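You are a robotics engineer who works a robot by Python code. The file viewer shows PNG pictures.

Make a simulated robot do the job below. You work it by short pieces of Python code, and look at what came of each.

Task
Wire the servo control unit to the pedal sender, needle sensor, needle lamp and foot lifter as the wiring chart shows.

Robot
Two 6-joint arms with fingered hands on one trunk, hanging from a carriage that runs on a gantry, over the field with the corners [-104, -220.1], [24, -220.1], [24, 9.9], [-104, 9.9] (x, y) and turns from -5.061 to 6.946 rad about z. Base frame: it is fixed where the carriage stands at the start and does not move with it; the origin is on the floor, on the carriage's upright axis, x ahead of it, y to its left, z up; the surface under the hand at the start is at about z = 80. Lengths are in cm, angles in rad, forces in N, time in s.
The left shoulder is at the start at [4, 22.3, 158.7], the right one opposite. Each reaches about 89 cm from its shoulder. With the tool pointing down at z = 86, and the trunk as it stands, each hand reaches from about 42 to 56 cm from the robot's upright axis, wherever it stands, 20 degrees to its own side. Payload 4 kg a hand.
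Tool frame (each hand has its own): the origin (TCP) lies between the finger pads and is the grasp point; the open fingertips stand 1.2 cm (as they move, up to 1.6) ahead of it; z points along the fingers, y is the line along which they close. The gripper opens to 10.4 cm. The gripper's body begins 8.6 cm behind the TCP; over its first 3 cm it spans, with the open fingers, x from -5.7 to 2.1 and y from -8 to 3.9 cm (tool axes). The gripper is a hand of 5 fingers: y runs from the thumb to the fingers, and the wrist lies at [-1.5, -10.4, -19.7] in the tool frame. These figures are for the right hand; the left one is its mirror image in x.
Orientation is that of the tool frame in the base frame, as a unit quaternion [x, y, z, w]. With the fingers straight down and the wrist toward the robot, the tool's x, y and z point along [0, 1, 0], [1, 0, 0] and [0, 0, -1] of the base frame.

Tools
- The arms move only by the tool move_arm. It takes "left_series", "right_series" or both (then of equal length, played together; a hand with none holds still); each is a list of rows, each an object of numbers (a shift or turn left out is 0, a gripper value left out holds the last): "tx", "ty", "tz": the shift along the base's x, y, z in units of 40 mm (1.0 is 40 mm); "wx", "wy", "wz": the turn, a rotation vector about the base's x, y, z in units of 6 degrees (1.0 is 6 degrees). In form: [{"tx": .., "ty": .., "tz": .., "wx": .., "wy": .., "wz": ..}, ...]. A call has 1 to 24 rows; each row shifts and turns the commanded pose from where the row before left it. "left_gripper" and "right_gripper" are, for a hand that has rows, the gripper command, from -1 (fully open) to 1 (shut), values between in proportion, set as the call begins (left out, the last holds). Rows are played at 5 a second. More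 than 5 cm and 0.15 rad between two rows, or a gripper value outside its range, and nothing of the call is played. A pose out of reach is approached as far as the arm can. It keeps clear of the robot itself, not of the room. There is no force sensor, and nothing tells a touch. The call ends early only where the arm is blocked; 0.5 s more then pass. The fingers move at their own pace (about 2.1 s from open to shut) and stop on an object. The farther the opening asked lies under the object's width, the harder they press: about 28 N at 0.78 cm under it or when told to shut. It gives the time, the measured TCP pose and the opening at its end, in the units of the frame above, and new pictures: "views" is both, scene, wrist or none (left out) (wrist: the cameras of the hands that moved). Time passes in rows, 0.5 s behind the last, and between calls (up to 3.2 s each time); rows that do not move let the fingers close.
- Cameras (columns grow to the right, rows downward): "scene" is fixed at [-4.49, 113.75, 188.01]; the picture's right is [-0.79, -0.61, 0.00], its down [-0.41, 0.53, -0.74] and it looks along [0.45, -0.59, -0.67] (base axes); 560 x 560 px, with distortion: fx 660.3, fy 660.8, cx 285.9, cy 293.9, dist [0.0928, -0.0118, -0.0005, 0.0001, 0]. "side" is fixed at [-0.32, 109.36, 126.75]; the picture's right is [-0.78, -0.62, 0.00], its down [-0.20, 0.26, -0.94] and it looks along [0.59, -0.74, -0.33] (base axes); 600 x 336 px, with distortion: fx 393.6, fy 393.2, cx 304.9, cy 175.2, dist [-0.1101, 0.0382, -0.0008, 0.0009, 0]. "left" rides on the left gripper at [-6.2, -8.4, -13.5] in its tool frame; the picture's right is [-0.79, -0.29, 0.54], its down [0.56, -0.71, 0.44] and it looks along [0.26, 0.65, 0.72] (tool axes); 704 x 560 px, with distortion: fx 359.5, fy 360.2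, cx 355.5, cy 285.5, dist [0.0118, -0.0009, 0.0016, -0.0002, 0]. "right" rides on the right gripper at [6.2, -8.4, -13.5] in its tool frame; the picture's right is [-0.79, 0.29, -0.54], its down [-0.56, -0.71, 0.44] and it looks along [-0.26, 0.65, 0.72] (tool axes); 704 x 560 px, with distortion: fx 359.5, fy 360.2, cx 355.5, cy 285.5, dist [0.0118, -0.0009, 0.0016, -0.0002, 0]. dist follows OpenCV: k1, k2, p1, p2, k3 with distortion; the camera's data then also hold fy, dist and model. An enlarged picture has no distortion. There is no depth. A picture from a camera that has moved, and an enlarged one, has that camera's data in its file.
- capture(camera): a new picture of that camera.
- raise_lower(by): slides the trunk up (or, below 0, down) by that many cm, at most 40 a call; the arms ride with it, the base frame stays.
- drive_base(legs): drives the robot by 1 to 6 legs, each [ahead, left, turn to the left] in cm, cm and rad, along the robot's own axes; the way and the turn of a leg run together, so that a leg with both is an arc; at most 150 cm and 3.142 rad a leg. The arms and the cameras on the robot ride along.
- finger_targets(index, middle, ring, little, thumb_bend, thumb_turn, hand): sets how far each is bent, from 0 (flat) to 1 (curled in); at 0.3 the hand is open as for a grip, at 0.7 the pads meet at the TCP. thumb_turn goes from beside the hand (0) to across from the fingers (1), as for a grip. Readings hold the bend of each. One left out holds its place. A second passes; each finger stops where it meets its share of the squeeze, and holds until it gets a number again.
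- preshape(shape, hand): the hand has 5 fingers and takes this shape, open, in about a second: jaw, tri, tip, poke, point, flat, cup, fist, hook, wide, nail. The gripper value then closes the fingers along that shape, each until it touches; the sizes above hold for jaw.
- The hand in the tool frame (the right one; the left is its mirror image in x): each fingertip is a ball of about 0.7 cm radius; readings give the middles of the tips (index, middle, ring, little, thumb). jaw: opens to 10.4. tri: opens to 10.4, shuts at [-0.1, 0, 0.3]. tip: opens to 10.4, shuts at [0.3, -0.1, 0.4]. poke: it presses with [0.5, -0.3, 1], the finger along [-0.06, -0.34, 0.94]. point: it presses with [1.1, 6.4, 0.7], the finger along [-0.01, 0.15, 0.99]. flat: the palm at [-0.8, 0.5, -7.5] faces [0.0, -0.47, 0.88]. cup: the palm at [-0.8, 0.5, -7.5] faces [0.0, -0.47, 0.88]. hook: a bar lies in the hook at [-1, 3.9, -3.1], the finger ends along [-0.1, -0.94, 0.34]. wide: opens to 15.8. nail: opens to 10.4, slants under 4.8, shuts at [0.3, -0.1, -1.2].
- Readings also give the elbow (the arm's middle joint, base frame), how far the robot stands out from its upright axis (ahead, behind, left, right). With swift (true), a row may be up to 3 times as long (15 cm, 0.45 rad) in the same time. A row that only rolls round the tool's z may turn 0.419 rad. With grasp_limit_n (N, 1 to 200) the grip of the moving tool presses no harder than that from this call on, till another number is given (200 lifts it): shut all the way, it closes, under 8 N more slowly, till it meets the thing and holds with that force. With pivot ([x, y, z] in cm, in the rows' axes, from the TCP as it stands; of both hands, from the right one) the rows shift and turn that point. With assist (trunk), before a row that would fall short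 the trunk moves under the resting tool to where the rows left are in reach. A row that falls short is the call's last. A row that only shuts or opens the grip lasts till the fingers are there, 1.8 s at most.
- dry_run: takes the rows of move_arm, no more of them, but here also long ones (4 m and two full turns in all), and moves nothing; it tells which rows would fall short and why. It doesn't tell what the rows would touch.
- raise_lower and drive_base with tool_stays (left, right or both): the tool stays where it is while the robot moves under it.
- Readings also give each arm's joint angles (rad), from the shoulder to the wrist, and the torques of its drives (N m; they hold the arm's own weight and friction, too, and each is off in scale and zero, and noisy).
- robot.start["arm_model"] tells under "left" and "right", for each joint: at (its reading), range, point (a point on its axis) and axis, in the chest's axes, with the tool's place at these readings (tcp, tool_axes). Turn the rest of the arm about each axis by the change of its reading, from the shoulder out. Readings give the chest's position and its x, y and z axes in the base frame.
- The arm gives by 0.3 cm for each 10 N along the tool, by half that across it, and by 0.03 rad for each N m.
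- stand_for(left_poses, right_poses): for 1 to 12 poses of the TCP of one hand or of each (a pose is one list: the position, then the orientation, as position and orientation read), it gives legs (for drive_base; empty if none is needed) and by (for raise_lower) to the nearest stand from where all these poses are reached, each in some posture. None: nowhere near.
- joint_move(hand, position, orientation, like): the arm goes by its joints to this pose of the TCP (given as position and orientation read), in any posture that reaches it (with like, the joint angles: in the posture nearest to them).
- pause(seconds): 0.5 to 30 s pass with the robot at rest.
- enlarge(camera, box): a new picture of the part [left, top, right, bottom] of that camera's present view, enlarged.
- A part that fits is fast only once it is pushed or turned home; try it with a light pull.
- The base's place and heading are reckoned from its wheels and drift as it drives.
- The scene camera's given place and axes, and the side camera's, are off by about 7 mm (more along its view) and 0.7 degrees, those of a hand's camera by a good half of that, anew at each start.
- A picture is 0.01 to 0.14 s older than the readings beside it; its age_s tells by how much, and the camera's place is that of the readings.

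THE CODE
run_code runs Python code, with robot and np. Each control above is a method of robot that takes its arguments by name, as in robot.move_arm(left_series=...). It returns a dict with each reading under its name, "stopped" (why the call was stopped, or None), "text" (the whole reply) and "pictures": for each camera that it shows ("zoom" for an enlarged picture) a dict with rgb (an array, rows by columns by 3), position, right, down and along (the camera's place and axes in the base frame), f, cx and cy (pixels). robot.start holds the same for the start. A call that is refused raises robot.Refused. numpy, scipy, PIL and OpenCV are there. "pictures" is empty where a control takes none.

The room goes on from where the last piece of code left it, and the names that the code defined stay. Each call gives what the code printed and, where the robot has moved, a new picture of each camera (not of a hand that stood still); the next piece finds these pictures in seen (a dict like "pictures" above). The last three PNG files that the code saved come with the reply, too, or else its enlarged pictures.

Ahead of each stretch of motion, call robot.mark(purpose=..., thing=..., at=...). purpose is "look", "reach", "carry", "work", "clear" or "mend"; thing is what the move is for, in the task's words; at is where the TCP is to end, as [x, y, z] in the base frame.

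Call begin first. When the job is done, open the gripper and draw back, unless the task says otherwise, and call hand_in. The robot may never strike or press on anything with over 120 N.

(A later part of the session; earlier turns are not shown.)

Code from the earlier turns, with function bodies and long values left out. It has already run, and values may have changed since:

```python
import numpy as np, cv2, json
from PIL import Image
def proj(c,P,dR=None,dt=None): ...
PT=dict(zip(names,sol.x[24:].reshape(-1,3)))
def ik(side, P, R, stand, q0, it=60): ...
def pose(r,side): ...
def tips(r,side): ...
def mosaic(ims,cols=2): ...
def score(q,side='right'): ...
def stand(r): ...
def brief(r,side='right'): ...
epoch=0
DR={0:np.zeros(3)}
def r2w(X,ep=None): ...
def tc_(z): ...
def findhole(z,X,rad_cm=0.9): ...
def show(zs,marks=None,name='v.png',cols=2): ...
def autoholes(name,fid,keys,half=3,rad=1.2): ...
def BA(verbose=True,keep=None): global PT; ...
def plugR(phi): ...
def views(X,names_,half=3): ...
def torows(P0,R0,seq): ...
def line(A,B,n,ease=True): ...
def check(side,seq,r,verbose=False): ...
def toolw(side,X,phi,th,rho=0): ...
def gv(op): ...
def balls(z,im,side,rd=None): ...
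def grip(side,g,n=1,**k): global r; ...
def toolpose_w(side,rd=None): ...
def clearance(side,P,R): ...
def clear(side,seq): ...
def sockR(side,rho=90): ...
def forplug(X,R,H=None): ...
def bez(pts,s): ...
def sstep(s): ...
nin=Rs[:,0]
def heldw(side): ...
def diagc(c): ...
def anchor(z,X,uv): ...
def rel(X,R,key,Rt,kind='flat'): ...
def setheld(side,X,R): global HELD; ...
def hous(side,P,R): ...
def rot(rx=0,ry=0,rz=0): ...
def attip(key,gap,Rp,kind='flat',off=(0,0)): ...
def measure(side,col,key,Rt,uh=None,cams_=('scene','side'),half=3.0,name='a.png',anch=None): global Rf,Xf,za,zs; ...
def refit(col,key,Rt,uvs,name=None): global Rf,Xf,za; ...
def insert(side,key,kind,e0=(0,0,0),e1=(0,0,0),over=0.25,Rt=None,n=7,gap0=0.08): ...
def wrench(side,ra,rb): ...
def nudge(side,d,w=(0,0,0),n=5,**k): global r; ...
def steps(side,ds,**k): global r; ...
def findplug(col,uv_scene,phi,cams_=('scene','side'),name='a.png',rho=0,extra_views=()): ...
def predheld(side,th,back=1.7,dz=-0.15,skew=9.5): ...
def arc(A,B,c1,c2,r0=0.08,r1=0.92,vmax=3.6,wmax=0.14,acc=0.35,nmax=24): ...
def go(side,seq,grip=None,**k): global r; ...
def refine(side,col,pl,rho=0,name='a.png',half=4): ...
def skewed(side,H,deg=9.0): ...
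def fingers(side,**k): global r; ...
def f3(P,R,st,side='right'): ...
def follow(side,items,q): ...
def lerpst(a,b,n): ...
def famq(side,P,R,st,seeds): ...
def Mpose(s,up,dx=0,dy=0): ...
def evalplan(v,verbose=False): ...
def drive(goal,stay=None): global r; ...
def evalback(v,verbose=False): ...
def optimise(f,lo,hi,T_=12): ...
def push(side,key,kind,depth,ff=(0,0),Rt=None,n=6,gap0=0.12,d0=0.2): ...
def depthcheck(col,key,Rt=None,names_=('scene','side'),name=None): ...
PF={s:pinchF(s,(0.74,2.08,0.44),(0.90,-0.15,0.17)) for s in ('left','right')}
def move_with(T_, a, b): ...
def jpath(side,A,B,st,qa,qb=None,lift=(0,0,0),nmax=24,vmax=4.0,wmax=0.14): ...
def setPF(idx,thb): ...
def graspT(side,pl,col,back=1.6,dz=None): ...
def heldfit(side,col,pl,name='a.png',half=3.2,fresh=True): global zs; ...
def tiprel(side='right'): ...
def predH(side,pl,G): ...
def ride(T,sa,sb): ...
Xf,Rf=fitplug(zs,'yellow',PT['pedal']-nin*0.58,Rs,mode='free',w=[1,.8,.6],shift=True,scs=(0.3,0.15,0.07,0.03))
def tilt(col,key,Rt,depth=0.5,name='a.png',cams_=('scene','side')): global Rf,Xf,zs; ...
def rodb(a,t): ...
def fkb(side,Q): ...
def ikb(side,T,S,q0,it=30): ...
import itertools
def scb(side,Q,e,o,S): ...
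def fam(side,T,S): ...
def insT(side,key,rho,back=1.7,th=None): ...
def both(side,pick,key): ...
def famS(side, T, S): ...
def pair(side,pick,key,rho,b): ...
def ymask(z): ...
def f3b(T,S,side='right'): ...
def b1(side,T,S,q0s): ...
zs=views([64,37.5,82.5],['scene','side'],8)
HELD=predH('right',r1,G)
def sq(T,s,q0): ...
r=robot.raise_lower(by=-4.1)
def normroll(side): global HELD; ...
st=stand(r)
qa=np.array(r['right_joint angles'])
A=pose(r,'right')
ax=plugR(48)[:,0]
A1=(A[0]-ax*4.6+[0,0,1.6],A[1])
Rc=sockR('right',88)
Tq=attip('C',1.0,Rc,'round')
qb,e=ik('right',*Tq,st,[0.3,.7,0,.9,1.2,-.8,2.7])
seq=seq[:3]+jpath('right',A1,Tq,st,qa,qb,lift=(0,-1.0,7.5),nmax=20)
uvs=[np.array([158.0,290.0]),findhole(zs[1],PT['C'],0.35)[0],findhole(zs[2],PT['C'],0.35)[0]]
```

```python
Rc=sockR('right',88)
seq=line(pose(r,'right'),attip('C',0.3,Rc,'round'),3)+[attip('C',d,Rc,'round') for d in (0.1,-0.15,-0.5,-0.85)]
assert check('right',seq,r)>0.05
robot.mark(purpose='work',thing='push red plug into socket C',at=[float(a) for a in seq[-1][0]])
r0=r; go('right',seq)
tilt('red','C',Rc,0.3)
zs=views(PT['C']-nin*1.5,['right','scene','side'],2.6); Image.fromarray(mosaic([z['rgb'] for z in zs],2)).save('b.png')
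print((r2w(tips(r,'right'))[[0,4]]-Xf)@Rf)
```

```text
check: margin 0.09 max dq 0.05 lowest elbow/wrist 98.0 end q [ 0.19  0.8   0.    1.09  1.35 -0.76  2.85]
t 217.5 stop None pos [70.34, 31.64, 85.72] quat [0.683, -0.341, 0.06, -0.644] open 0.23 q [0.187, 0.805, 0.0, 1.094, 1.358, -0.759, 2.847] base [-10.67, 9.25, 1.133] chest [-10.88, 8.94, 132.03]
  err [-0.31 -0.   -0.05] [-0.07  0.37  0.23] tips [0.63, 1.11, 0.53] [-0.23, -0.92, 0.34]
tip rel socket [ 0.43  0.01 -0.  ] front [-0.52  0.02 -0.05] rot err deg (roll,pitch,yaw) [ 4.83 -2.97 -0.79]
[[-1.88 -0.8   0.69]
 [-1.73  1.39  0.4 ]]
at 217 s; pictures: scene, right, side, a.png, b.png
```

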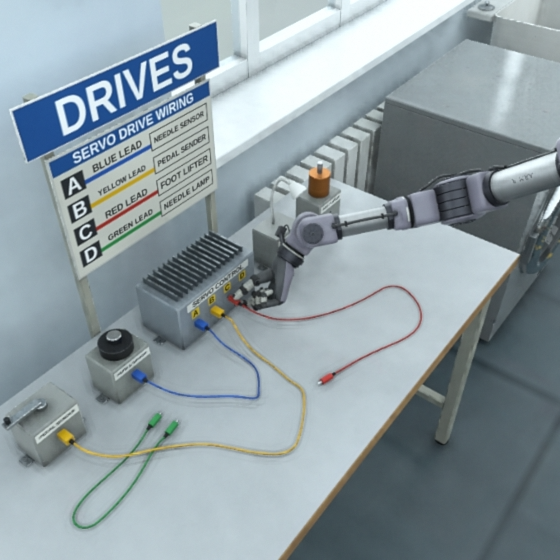

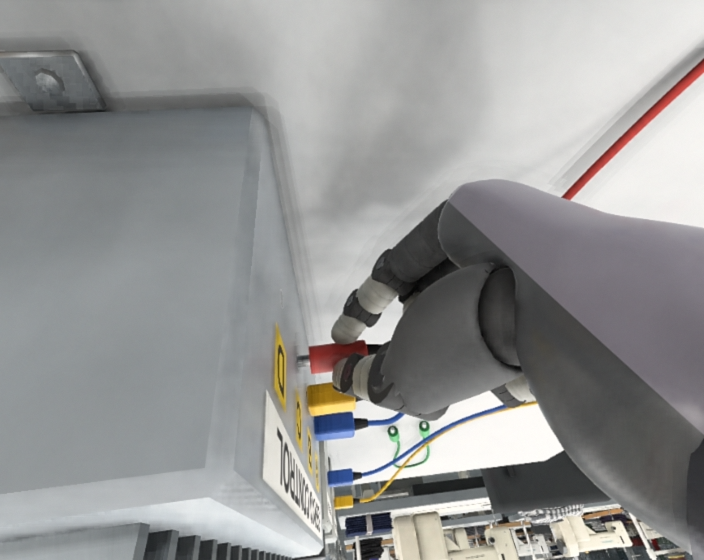

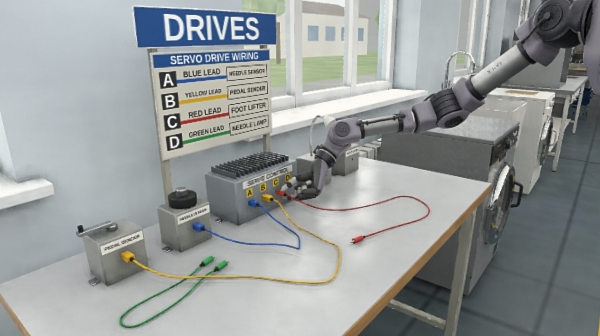

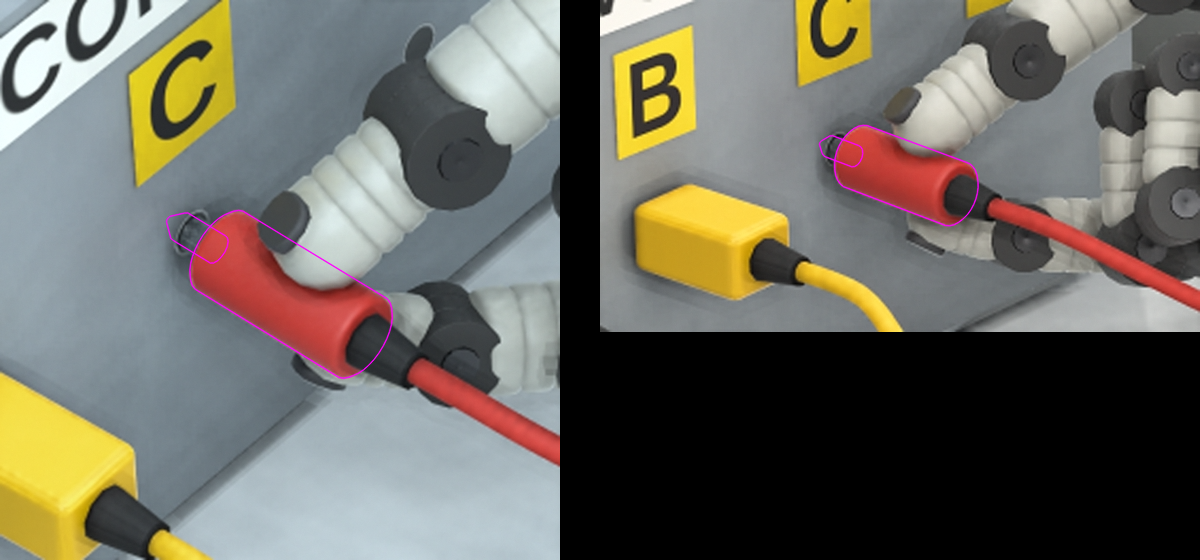

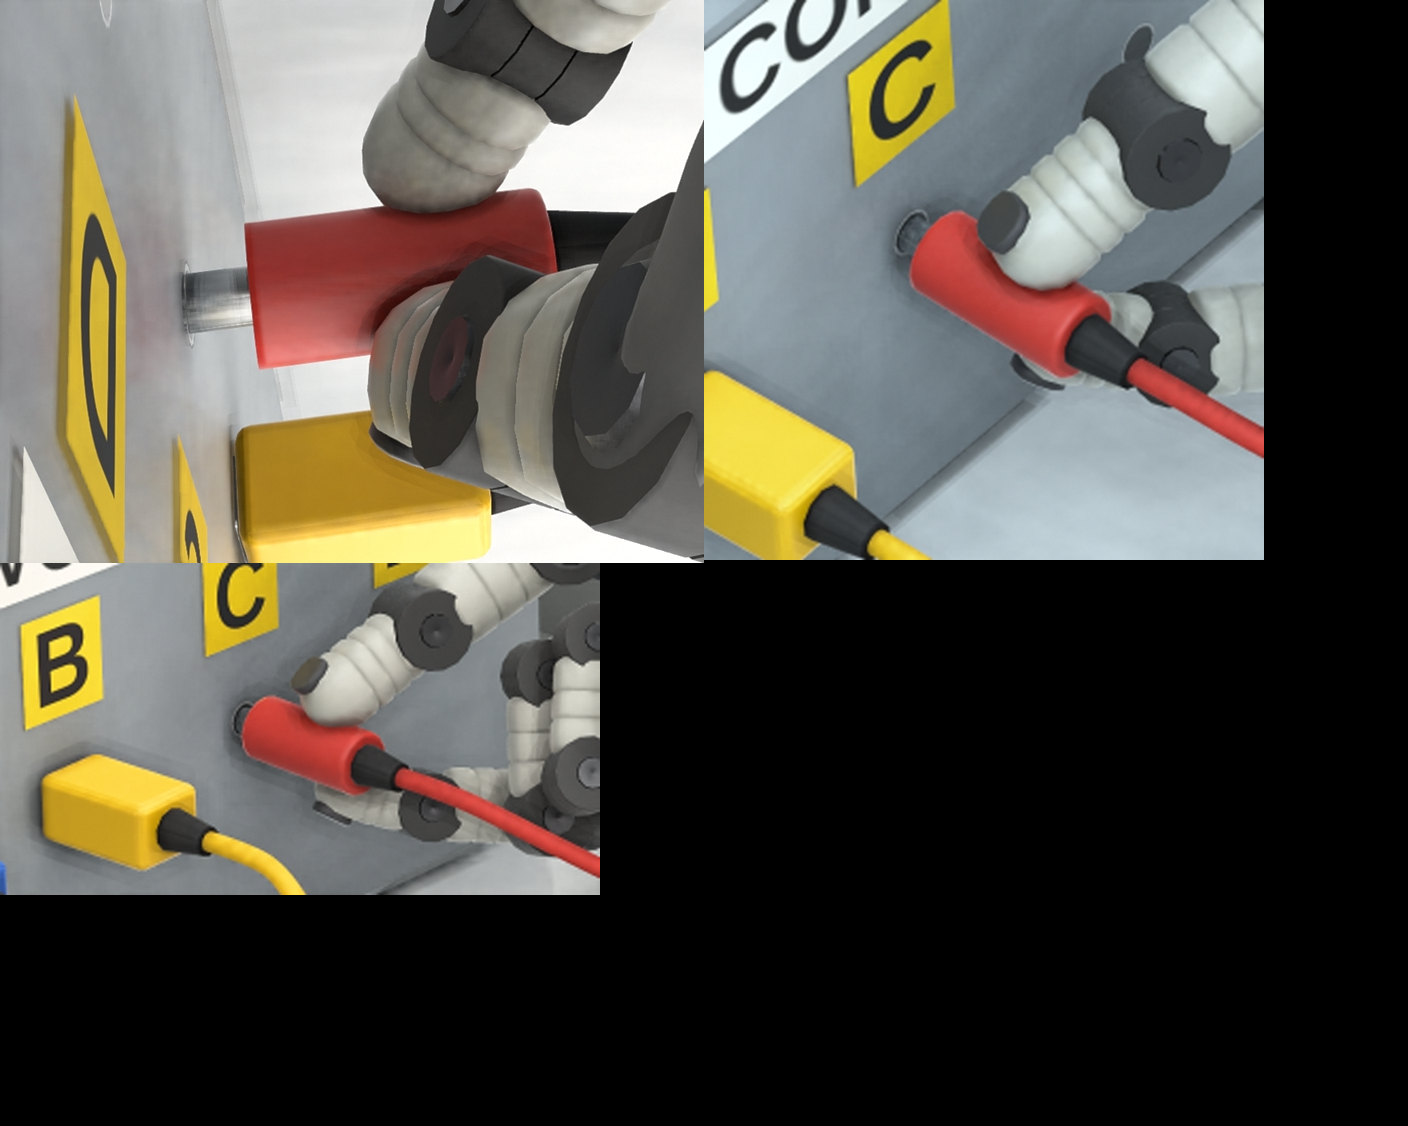

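```python
steps('right',[((0,0,0.1),1),((0,0.03,0.05),1),((1.05,0.05,0.22),4)],right_gripper=1,grasp_limit_n=20)
wrench('right',r,r0)
tilt('red','C',Rc,0.2)
zs=views(PT['C']-nin*1.5,['right','scene','side'],2.6); Image.fromarray(mosaic([z['rgb'] for z in zs],2)).save('b.png')
print((r2w(tips(r,'right'))[[0,4]]-Xf)@Rf)
```

```text
t 219.2 stop None pos [71.29, 31.58, 86.01] quat [0.684, -0.341, 0.061, -0.643] open 0.09 q [0.232, 0.808, 0.0, 1.037, 1.372, -0.785, 2.806] base [-10.67, 9.25, 1.133] chest [-10.75, 8.92, 131.94]
  tips [0.61, 0.68, 0.4] [-0.04, -0.08, 0.14]
dtau [ 3.41  1.08  2.04  0.17  0.54 -0.13] force by hand [1.18 2.95 3.6 ] resid [ 0.11  0.   -0.08 -0.09 -0.23  0.  ]
tip rel socket [0.75 0.02 0.  ] front [-0.2   0.02  0.  ] rot err deg (roll,pitch,yaw) [-0.    0.    0.05]
[[-1.13 -0.29  0.8 ]
 [-1.47  0.68  0.74]]
at 220 s; pictures: scene, right, side, a.png, b.png
```

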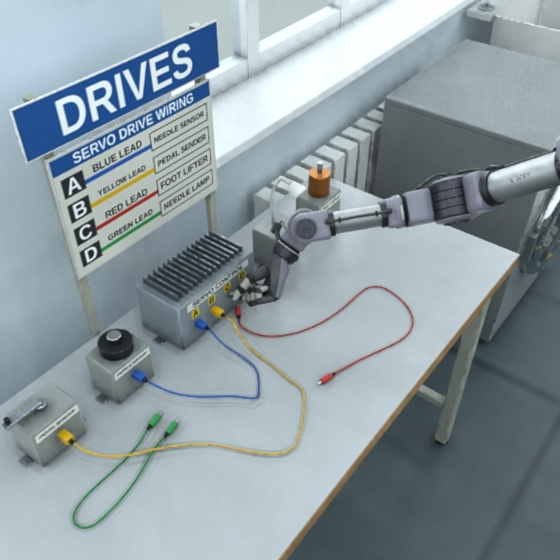

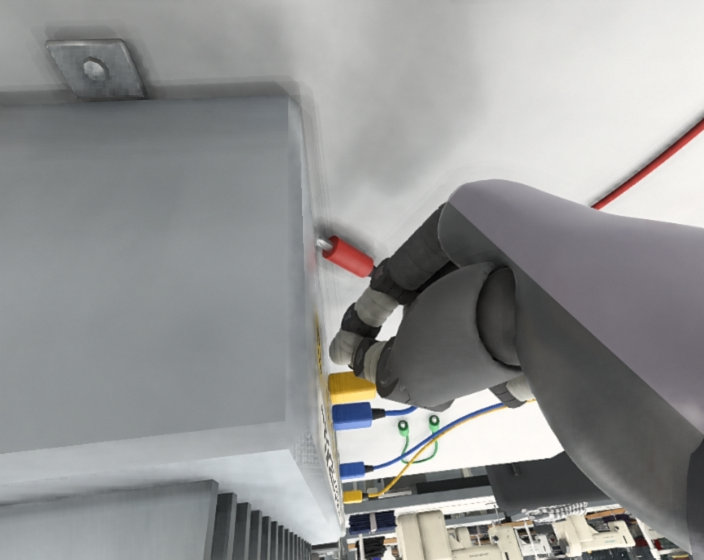

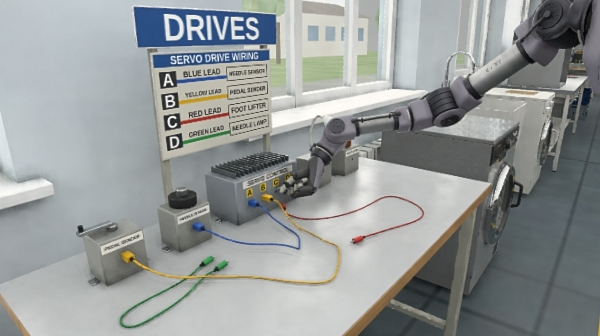

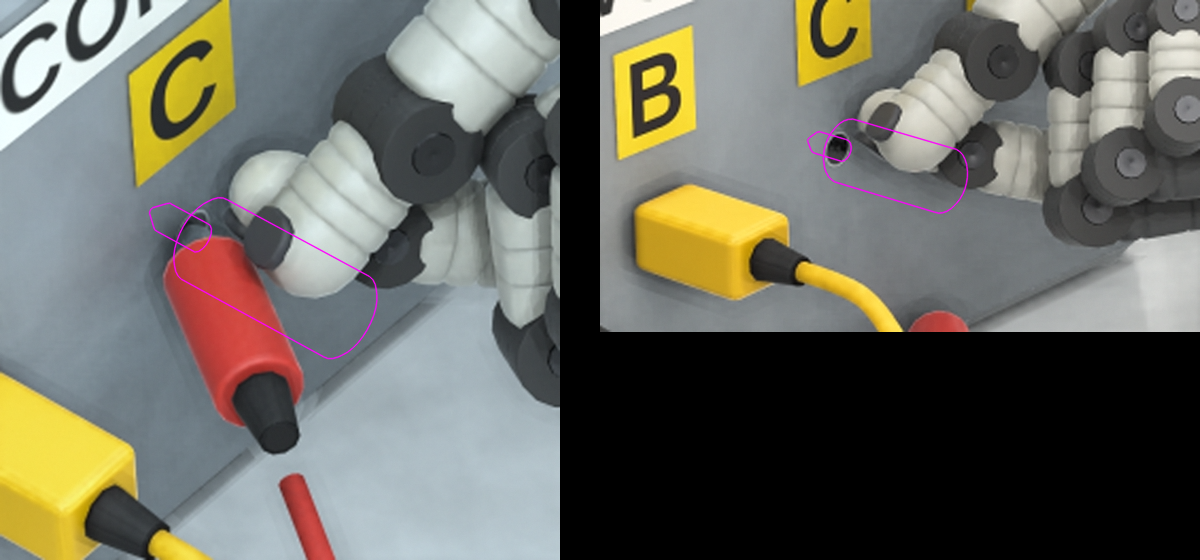

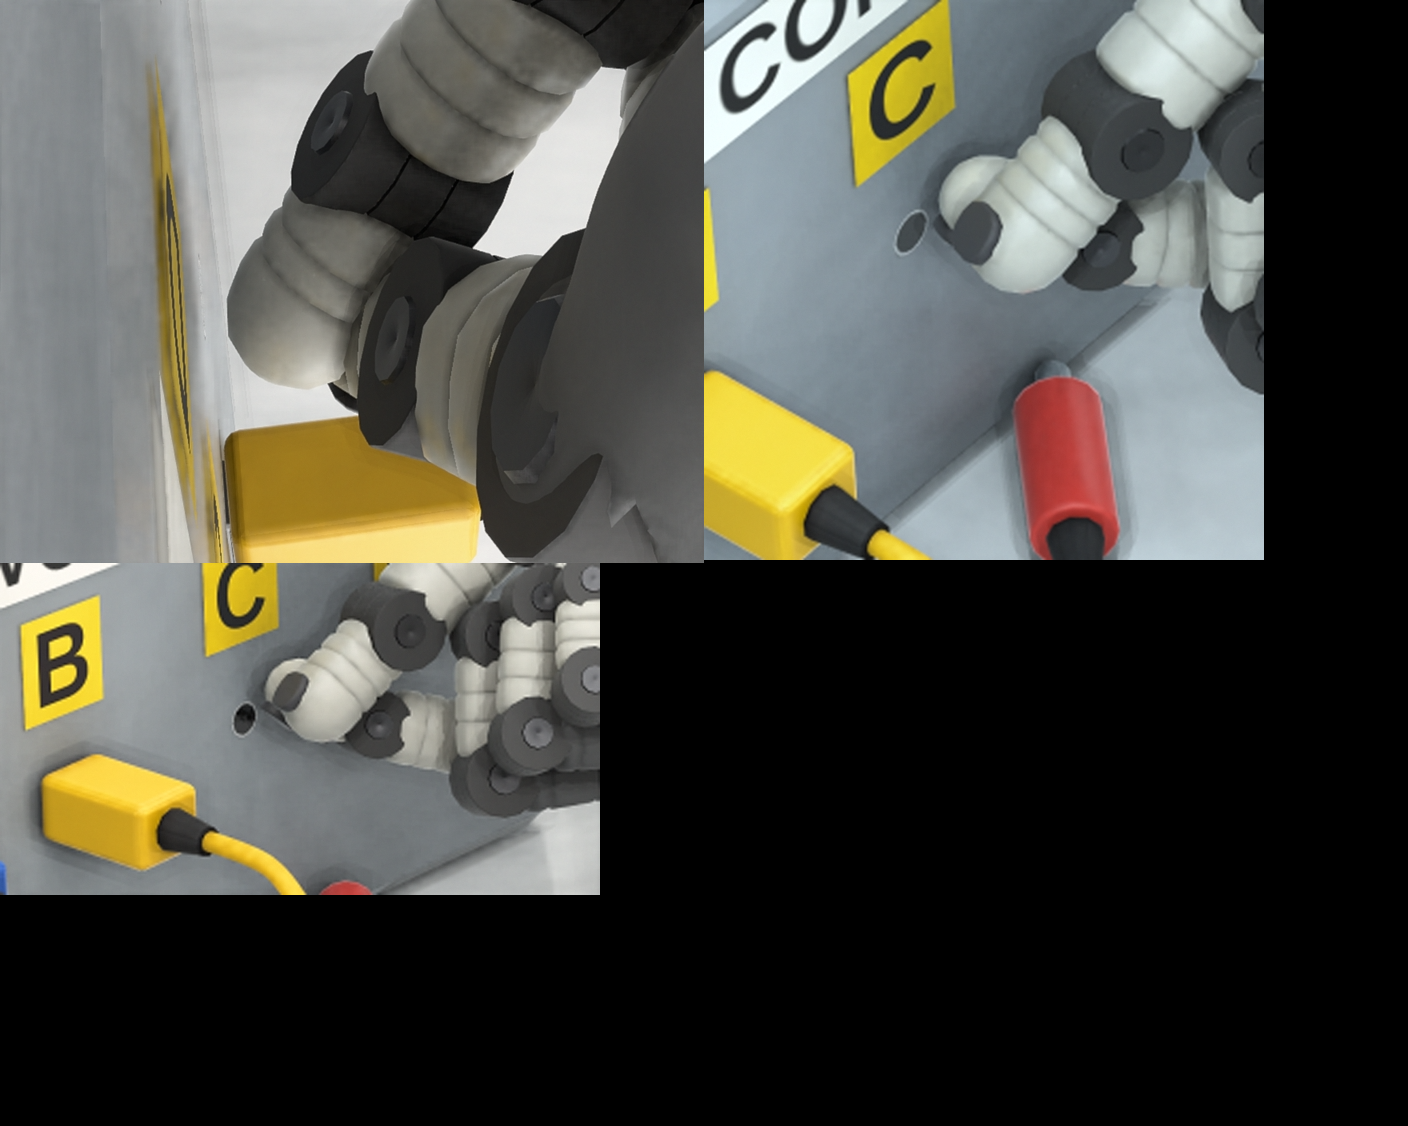

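```python
r1=findplug('red',(238,312),-25,name='b.png')
zs=views([66,32,81.5],['scene','side'],9); show(zs,name='a.png')
r2=findplug('red',(326,379),76,name='c.png')
```

```text
red [72.36 30.22 80.53] -44.1
red [43.83 36.59 80.55] 75.6
at 220 s; pictures: b.png, a.png, c.png
```

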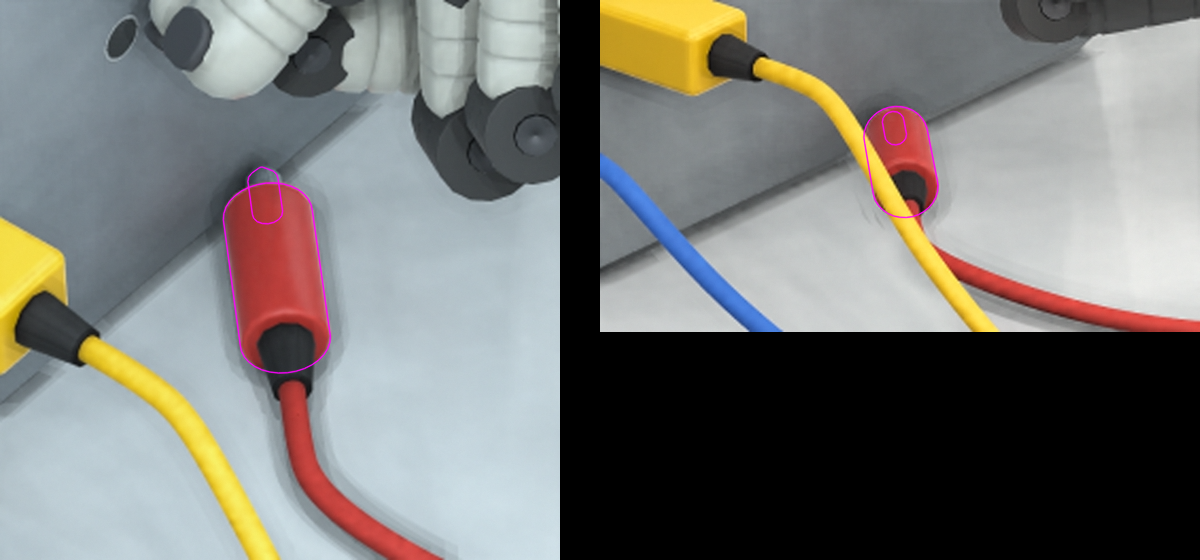

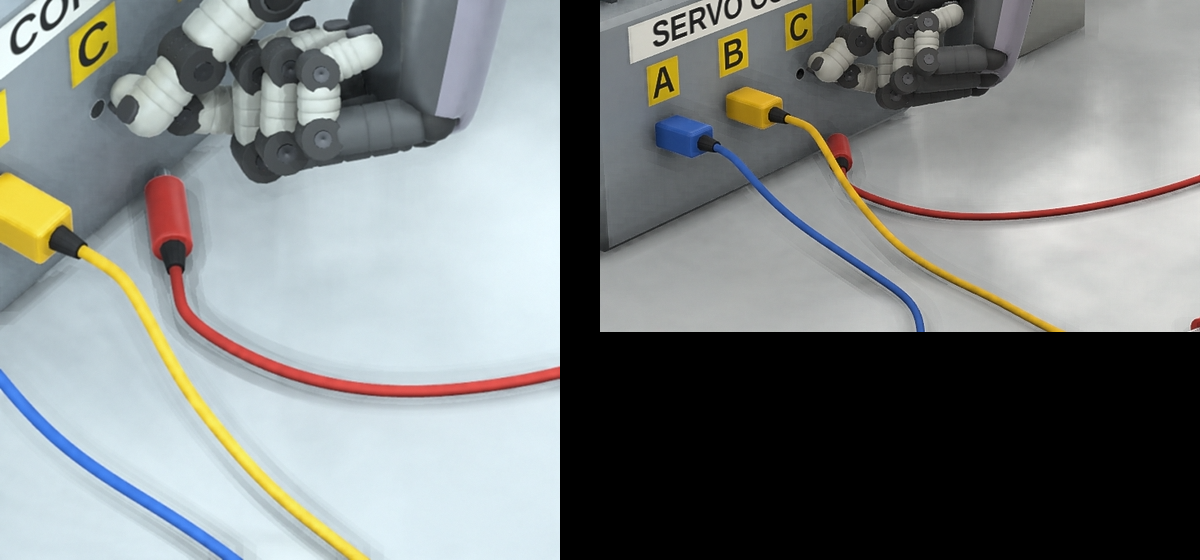

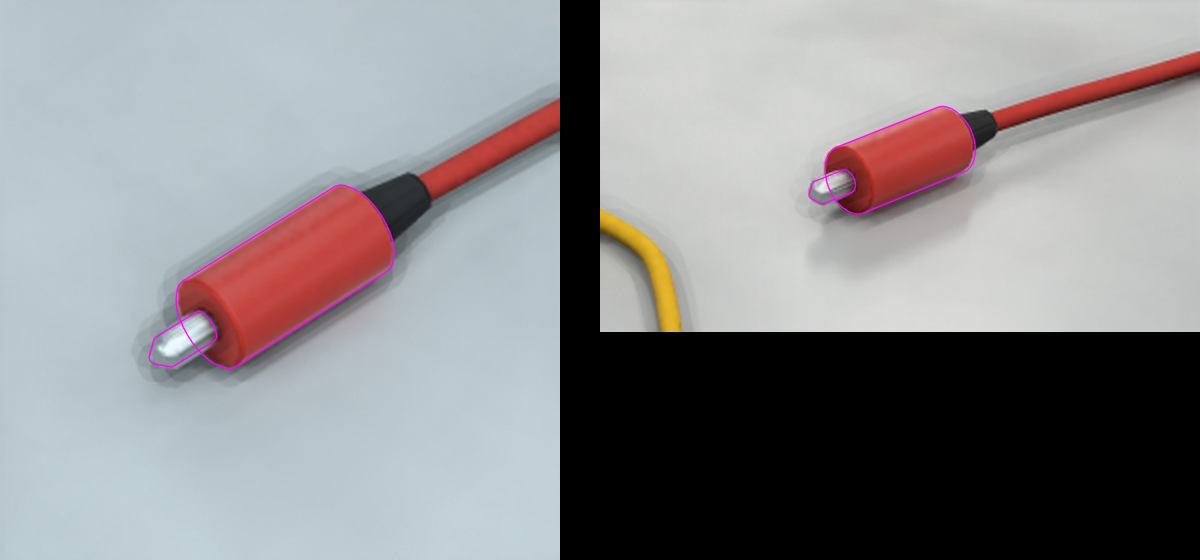

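```python
setPF((0.62,1.3,-0.9),(0.0,-1.3,-0.95)); TH=20
G2=graspT('right',r2,'red',2.0,0.15); HELD=predH('right',r2,G2); print(HELD)
st=stand(r)
S=np.array(list(itertools.product(st[0]+np.arange(-14,13,2.),st[1]+np.arange(-30,0.1,2),st[2]+np.arange(-0.3,0.41,0.07),[st[3],st[3]+4])),float); print(len(S))
s2,q2=b1('right',G2,S,[[0,.2,0,1.4,-.5,-1.1,2.1]])
qi=[[-0.3,1.1,0,.9,1.8,-.8,2.4]]
for rho in (35,50,65,80):
    Rl=sockR('right',rho); a,qa_=b1('right',attip('lifter',3,Rl,'round'),S,qi); b,qb_=b1('right',attip('lifter',-1.6,Rl,'round'),S,qi)
    s=np.minimum.reduce([s2,a,b]); 
    for zz_ in (st[3],st[3]+4):
        k=np.where(S[:,3]==zz_)[0]; i=k[s[k].argmax()]; print(rho,s[i].round(2),S[i].round(2),np.delete(q2[i],2).round(1),np.delete(qa_[i],2).round(1),np.delete(qb_[i],2).round(1))
    T=attip('lifter',-0.95,Rl,'round'); print('   ',np.round(clearance('right',*T),1),hous('right',*T))
```

```text
(array([ 2.08, -0.44, -0.1 ]), array([[ 0.91, -0.23,  0.34],
       [-0.22, -0.97, -0.06],
       [ 0.34, -0.02, -0.94]]))
4928
35 0.35 [-14.75   6.92   1.04 131.94] [ 0.2 -0.   1.3 -0.6 -1.2  1.8] [-0.4  1.2  1.2  1.3 -1.   2.6] [ 0.2  1.   0.7  1.  -1.2  2.3]
35 0.35 [-12.75   8.92   1.11 135.94] [ 0.1  0.   1.4 -0.6 -1.2  1.9] [-0.7  1.3  1.2  1.5 -0.7  2.7] [-0.1  1.1  0.7  1.2 -1.   2.3]
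    [2.7 0.  0.1 1. ] (np.float64(2.21), array([ 75.42, -12.38, 101.21]))
50 0.4 [-14.75  -5.08   1.18 131.94] [ 0.4  0.   1.  -0.6 -1.2  1.9] [-0.8  1.4  1.2  1.9 -0.6  2.6] [-0.2  1.2  0.9  1.5 -1.   2.4]
50 0.42 [-12.75  -1.08   1.18 135.94] [ 0.3  0.   1.1 -0.6 -1.2  2. ] [-0.7  1.3  1.2  1.8 -0.6  2.5] [-0.2  1.1  0.8  1.6 -0.9  2.3]
    [2.6 0.  0.1 1. ] (np.float64(2.08), array([ 75.01, -14.38, 100.36]))
65 0.38 [-14.75 -11.08   1.25 131.94] [ 0.6  0.1  0.8 -0.6 -1.2  2. ] [-0.7  1.4  1.1  2.4 -0.5  2.1] [-0.2  1.2  0.7  1.9 -0.9  2.1]
65 0.37 [-10.75  -3.08   1.18 135.94] [ 0.3 -0.   1.  -0.7 -1.2  2. ] [-0.7  1.3  1.1  2.4 -0.5  2. ] [-0.3  1.1  0.8  2.1 -0.8  2. ]
    [2.  2.  0.1 1. ] (np.float64(5.77), array([ 75.03, -18.07,  98.46]))
80 0.28 [-10.75  -7.08   1.11 131.94] [ 0.5 -0.1  0.9 -0.8 -1.2  2. ] [-0.5  1.3  1.1  2.6 -0.7  1.8] [-0.1  1.1  0.8  2.2 -0.9  1.9]
80 0.26 [ -8.75  -5.08   1.11 135.94] [ 0.4 -0.1  0.9 -0.8 -1.1  2.1] [-0.5  1.1  1.   2.5 -0.7  1.8] [-0.1  1.   0.6  2.2 -1.   1.7]
    [1.4 2.  0.1 1. ] (np.float64(7.45), array([ 75.05, -21.15,  95.68]))
at 220 s; pictures: none, as the robot has not moved
```

```python
st2=(-14.75,-8.0,1.22,st[3]); Hv=(G2[0]+[0,0,8],G2[1]); Tn=move_with(Hv,st2,st)
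qa=np.array(r['right_joint angles']); qb,e=ik('right',*Tn,st,[.4,0,0,1.1,-.6,-1.2,2]); print(Tn[0],qb,e)
A=pose(r,'right'); A1=(A[0]+[-1.5,-0.3,0.6],A[1])
seq=[A1]+jpath('right',A1,Tn,st,qa,qb,lift=(-1,-1,9),nmax=22)
m=check('right',seq,r); clear('right',seq); print(len(seq))
print(np.array([np.r_[s[0],clearance('right',*s)[0],clearance('right',*s)[2]] for s in seq]).round(1))
```

```text
[50.78 46.43 87.72] [ 0.48  0.05  0.    1.18 -0.59 -1.44  1.82] 0.00012063080398746909
check: margin -0.2 max dq 0.15 lowest elbow/wrist 100.0 end q [ 0.48  0.05  0.    1.18 -0.59 -1.44  1.82]
table 3.03 part 7 row 0 | boxes 1.25 part 1 row 0 | end [ 6.67  0.   18.57  7.  ]
17
[[69.8 31.3 86.6  3.   1.3]
 [69.  31.5 88.2  4.6  2.1]
 [67.5 32.2 89.6  5.9  3.4]
 [65.9 33.1 90.3  6.6  5.2]
 [64.5 34.  90.6  6.9  6.6]
 [63.1 35.  90.5  7.   8.1]
 [61.8 36.  90.2  6.9  9.5]
 [60.5 37.1 89.8  6.7 10.6]
 [59.3 38.2 89.2  6.5 11.3]
 [58.2 39.3 88.6  6.2 12. ]
 [57.1 40.4 88.   6.  12.7]
 [56.  41.5 87.5  5.7 13.5]
 [55.  42.6 87.1  5.5 14.3]
 [53.9 43.6 86.8  5.4 15.3]
 [52.8 44.7 86.9  5.6 16.4]
 [51.7 45.7 87.2  6.1 17.6]
 [50.8 46.4 87.7  6.7 18.6]]
at 220 s; pictures: none, as the robot has not moved
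```

```python
check('right',seq,r,verbose=True)
print(robot.dry_run(right_series=torows(*pose(r,'right'),seq))['text'][:600])
```

```text
0 [69.79 31.28 86.61] [ 0.13  0.83  1.17  1.34 -0.75  2.92] 0.0 elbow [ 36.73  -2.14 109.33]
1 [68.98 31.49 88.24] [ 0.09  0.86  1.27  1.29 -0.76  2.98] 0.0 elbow [ 36.88  -3.49 109.85]
2 [67.46 32.22 89.63] [ 0.05  0.88  1.37  1.18 -0.81  3.  ] 0.2 elbow [ 36.84  -4.31 110.07]
3 [65.94 33.1  90.32] [ 0.05  0.86  1.44  1.08 -0.88  2.99] 0.0 elbow [ 36.59  -4.28 109.77]
4 [64.5  34.04 90.57] [ 0.06  0.83  1.49  0.98 -0.97  2.95] 0.0 elbow [ 36.13  -3.66 109.06]
5 [63.12 35.02 90.51] [ 0.09  0.79  1.52  0.87 -1.05  2.87] 0.0 elbow [ 35.46  -2.55 108.06]
6 [61.79 36.05 90.21] [ 0.13  0.73  1.53  0.77 -1.14  2.78] 0.0 elbow [ 34.57  -1.04 106.89]
7 [60.53 37.1  89.76] [ 0.16  0.66  1.53  0.65 -1.22  2.68] 0.0 elbow [ 33.48   0.82 105.69]
8 [59.33 38.17 89.2 ] [ 0.21  0.59  1.52  0.53 -1.29  2.57] 0.0 elbow [ 32.22   2.93 104.57]
9 [58.18 39.26 88.6 ] [ 0.25  0.51  1.5   0.4  -1.35  2.45] 0.0 elbow [ 30.82   5.19 103.62]
10 [57.08 40.36 88.  ] [ 0.29  0.44  1.47  0.26 -1.39  2.33] 0.0 elbow [ 29.32   7.51 102.9 ]
11 [56.01 41.46 87.47] [ 0.33  0.36  1.43  0.12 -1.42  2.22] 0.0 elbow [ 27.77   9.82 102.42]
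12 [54.96 42.55 87.06] [ 0.36  0.29  1.38 -0.02 -1.43  2.11] 0.0 elbow [ 26.2   12.06 102.17]
13 [53.92 43.63 86.85] [ 0.4   0.22  1.33 -0.17 -1.43  2.02] 0.0 elbow [ 24.64  14.18 102.14]
14 [52.84 44.69 86.87] [ 0.43  0.15  1.28 -0.32 -1.43  1.93] 0.0 elbow [ 23.1   16.17 102.29]
15 [51.7  45.71 87.22] [ 0.46  0.09  1.22 -0.47 -1.43  1.86] 0.0 elbow [ 21.58  18.03 102.59]
16 [50.78 46.43 87.72] [ 0.48  0.05  1.18 -0.59 -1.44  1.82] 0.0 elbow [ 20.45  19.32 102.9 ]
check: margin -0.2 max dq 0.15 lowest elbow/wrist 100.0 end q [ 0.48  0.05  0.    1.18 -0.59 -1.44  1.82]
every row is in reach
right fingertips at the last pose, as now bent (base frame): [[51.4, 47.1, 88.1], [49.7, 44.3, 92.8], [48.5, 42.9, 93.0], [47.4, 41.7, 93.0], [51.2, 46.2, 87.9]]
at 220 s; pictures: scene, side
```

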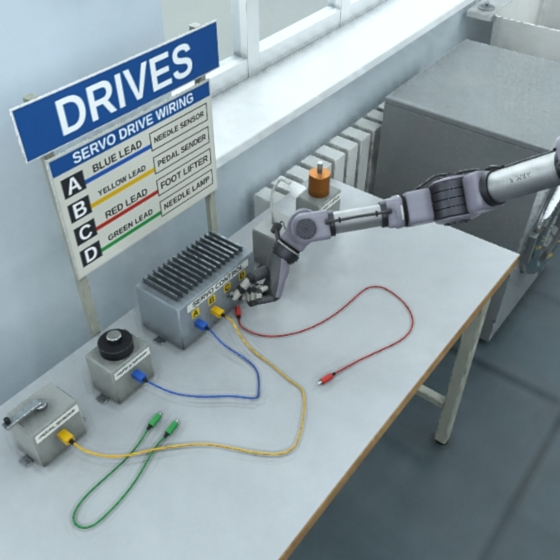

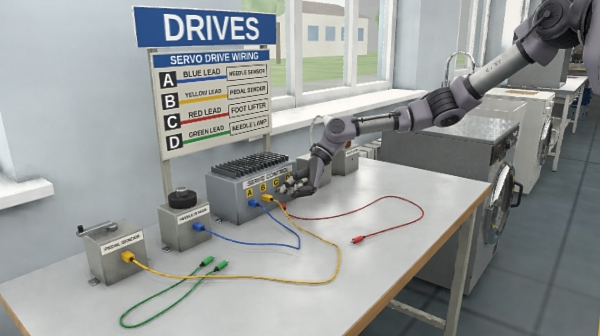

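```python
seq=jpath('right',A,Tn,st,qa,qb,lift=(0,-1,9),nmax=22)
m=check('right',seq,r); clear('right',seq); print(len(seq))
cl=np.array([clearance('right',*s) for s in seq]); assert m>0.04 and cl[:,0].min()>2.8 and cl[0,2]>0.3
robot.mark(purpose='reach',thing='second red plug',at=[float(a) for a in G2[0]])
go('right',seq,grip=gv(3.0),grasp_limit_n=8)
drive((st2[0]+0.05,st2[1]+0.2,st2[2]+0.003))
r=robot.preshape(shape='nail',hand='right'); brief(r); print(r['right_fingertips'],r['right_bend'])
```

```text
check: margin 0.11 max dq 0.16 lowest elbow/wrist 101.4 end q [ 0.48  0.05  0.    1.18 -0.59 -1.44  1.82]
table 4.04 part 2 row 0 | boxes 0.49 part 1 row 0 | end [ 6.67  0.   18.57  7.  ]
16
t 223.6 stop None pos [51.25, 46.59, 87.96] quat [0.865, 0.471, 0.132, -0.113] open 3.03 q [0.492, 0.054, 0.0, 1.178, -0.565, -1.44, 1.81] base [-10.67, 9.25, 1.133] chest [-10.68, 8.87, 131.94]
  err [0.47 0.16 0.24] [0.18 0.49 0.23] tips [0.61, 2.16, 0.41] [0.07, -2.29, 0.3]
t 225.6 stop None pos [43.48, 34.98, 88.02] quat [0.842, 0.511, 0.128, -0.117] open 3.03 q [0.492, 0.052, 0.0, 1.176, -0.574, -1.438, 1.81] base [-14.9, -8.29, 1.228] chest [-14.64, -8.05, 132.02]
t 226.5 stop None pos [43.53, 34.95, 88.07] quat [0.842, 0.511, 0.129, -0.117] open 9.34 q [0.492, 0.052, 0.0, 1.176, -0.574, -1.438, 1.812] base [-14.91, -8.33, 1.228] chest [-14.57, -8.18, 131.91]
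[[1.08, 5.81, 0.22], [-1.04, -0.44, -4.71], [-2.51, -0.66, -5.51], [-4.15, -0.89, -6.21], [-0.04, -5.89, 0.21]] [0.31, 0.93, 0.95, 0.96, 0.35, 0.98]
at 227 s; pictures: scene, right, left, side
```

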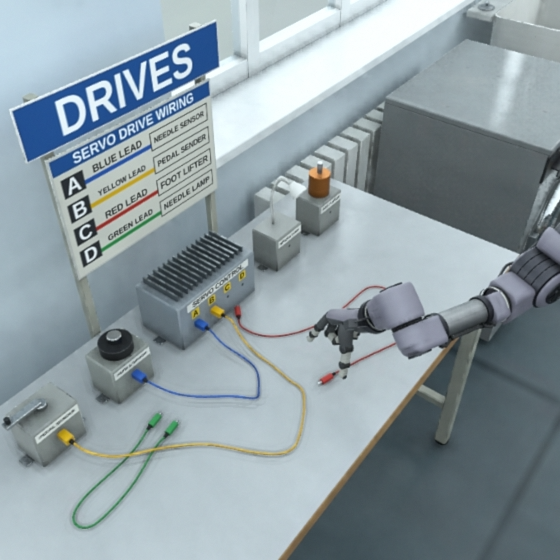

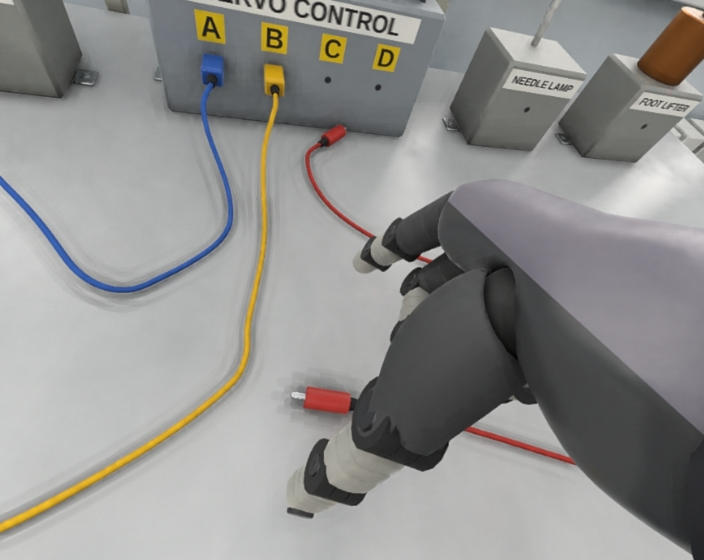

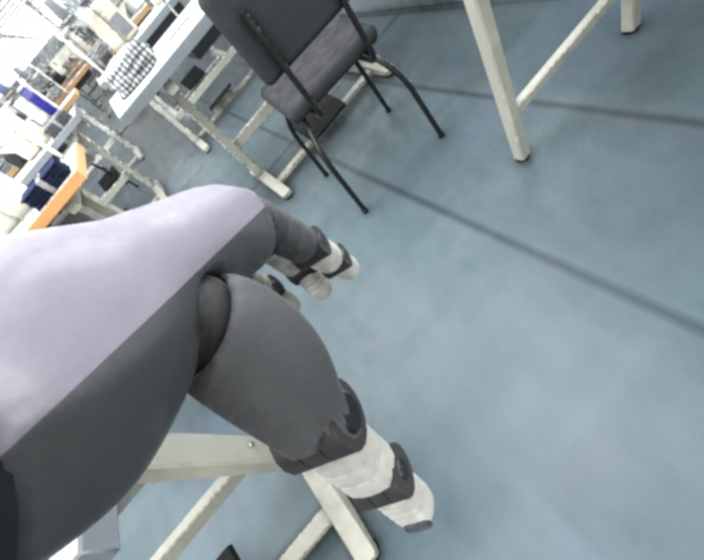

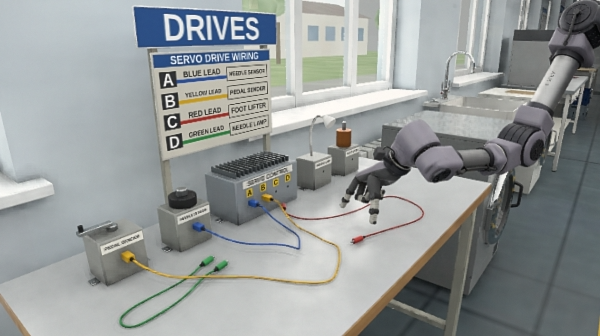

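```python
zz=autoholes('right','r13',['C','D','lamp','lifter'],half=3,rad=1.3)
BA(verbose=False); print(DR[epoch],{k:PT[k].round(2) for k in ('C','D','lamp','lifter')})
r2=findplug('red',(326,379),76,name=None or 'c.png')
G2=graspT('right',r2,'red',2.0,0.15); Hv=(G2[0]+[0,0,3.0],G2[1])
seq=line(pose(r,'right'),Hv,8)
assert check('right',seq,r)>0.1
go('right',seq,grip=gv(2.4))
print(r['right_fingertips'],r['right_bend'])
r2=refine('right','red',r2,half=4.5); Xp,Rp=r2; tiprel()
```

```text
C [354.5  274.98] [354.87 282.61]
D [351.99 271.27] [352.82 279.18]
lamp [346.99 270.97] [349.9  281.47]
lifter [350.93 270.03] [354.66 281.66]
rms 0.35 worst [('right0', '@ri', [0.3, -1.4]), ('side0', 'sc_lampL', [-0.4, -1.1]), ('r2', 'g2tip', [-0.2, 1.0]), ('scene0', 'sc_lampL', [-0.1, 1.0])]
[-0.11  0.03 -0.  ] {'C': array([73.03, 32.41, 85.36]), 'D': array([73.06, 27.2 , 85.36]), 'lamp': array([73.12,  8.98, 85.37]), 'lifter': array([73.19, -9.05, 85.37])}
red [43.82 36.6  80.56] 76.4
check: margin 0.45 max dq 0.02 lowest elbow/wrist 101.4 end q [ 0.47  0.05  0.    1.04 -0.6  -1.3   1.9 ]
t 236.1 stop None pos [43.41, 34.64, 82.82] quat [0.842, 0.511, 0.129, -0.117] open 2.59 q [0.476, 0.047, 0.0, 1.026, -0.597, -1.302, 1.906] base [-14.91, -8.33, 1.228] chest [-14.56, -8.17, 131.91]
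  err [ 0.01 -0.05  0.08] [ 0.07  0.15 -0.28] tips [0.82, 1.67, -1.32] [-0.06, -2.16, -1.28]
[[0.82, 1.67, -1.32], [-0.91, -0.34, -4.79], [-2.51, -0.66, -5.51], [-4.15, -0.89, -6.21], [-0.06, -2.16, -1.28]] [0.72, 0.93, 0.95, 0.96, 0.5, 1.0]
red [43.78 36.59 80.58] 75.7 shift [-0.04 -0.01  0.02]
tips rel plug [[-2.06, -1.82, 3.64], [-2.02, 2.11, 3.56]]
at 236 s; pictures: scene, right, side, c.png, a.png
```

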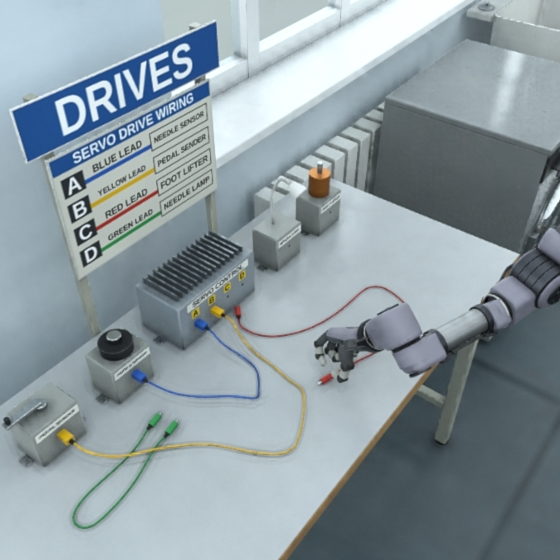

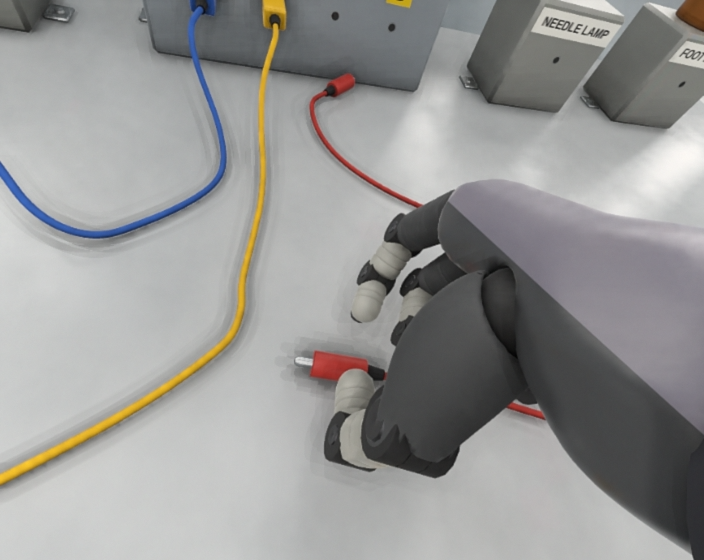

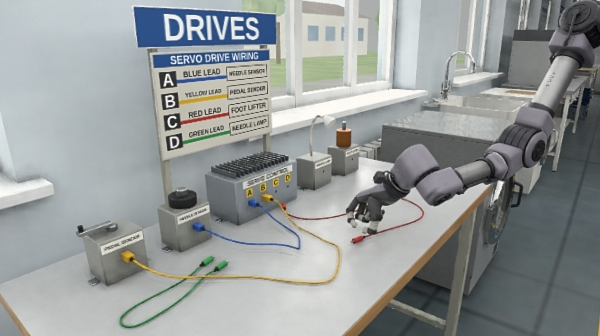

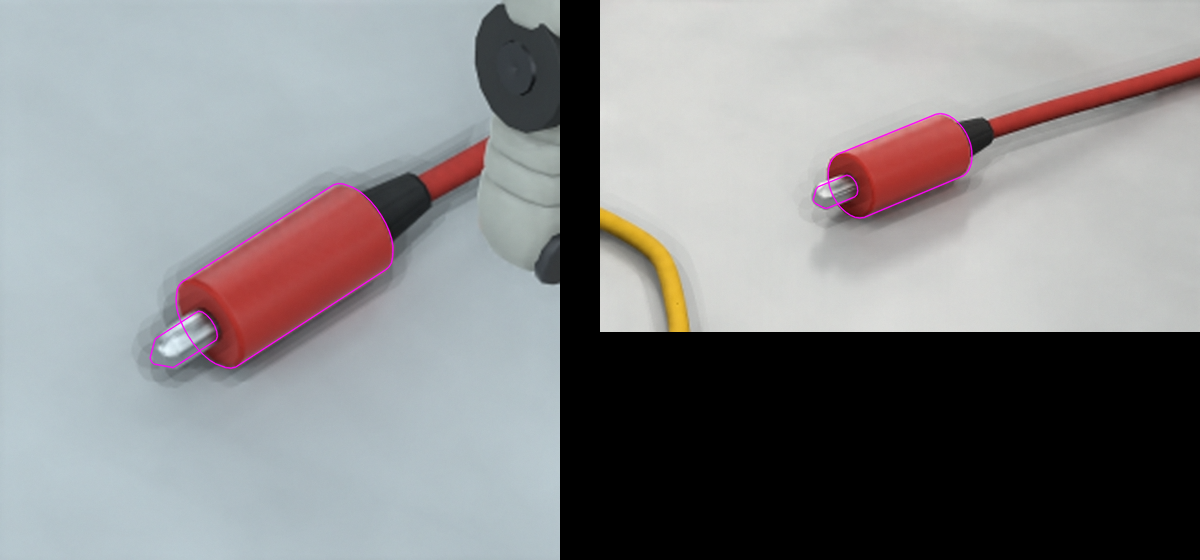

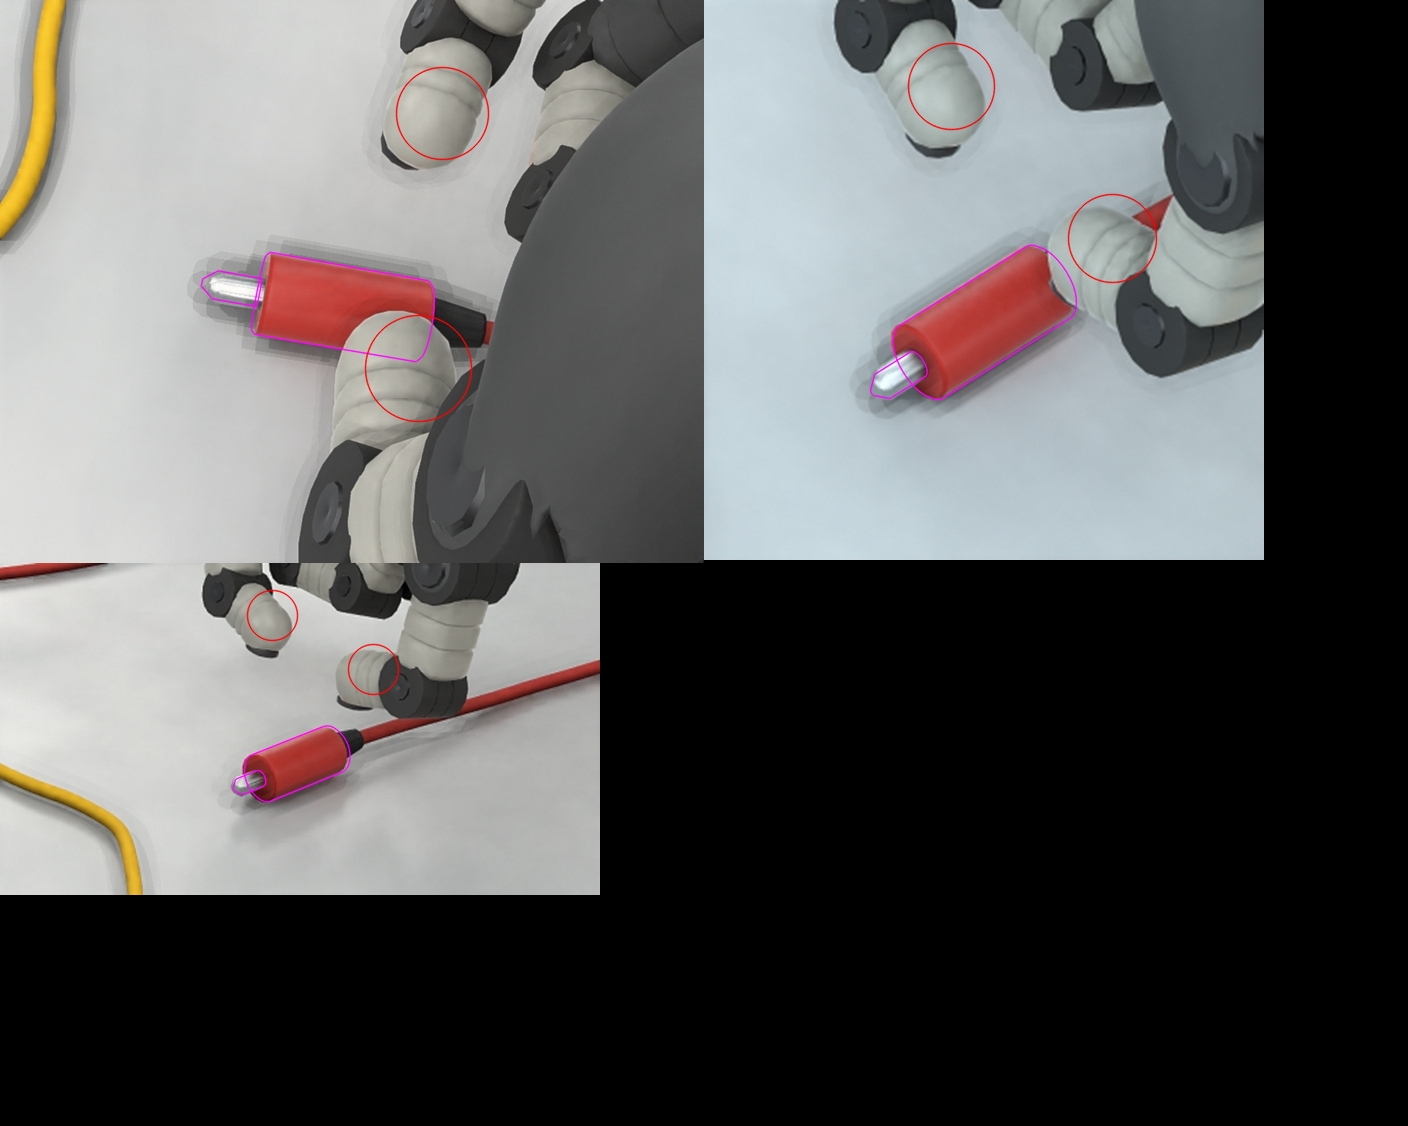

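```python
r0=r
d=Rp@np.array([-0.1,-0.15,-3.3])
steps('right',[(d*0.7,2),(d*0.3,2)])
wrench('right',r,r0)
r2=refine('right','red',r2,half=3.5); Xp,Rp=r2; tiprel()
```

```text
t 237.2 stop None pos [43.42, 34.49, 79.5] quat [0.842, 0.511, 0.129, -0.117] open 2.5 q [0.485, 0.051, 0.0, 0.904, -0.616, -1.206, 1.974] base [-14.91, -8.33, 1.228] chest [-14.56, -8.18, 131.91]
  tips [0.78, 1.76, -1.2] [0.07, -1.98, -1.33]
dtau [-0.58  0.05 -0.5   0.12  0.   -0.08] force by hand [ 0.61  0.3  -1.54] resid [ 0.02 -0.01 -0.04 -0.03 -0.01 -0.07]
red [43.78 36.52 80.57] 75.6 shift [-0.   -0.07 -0.01]
tips rel plug [[-2.14, -1.93, 0.21], [-2.03, 1.87, 0.33]]
at 237 s; pictures: scene, right, side, a.png
```

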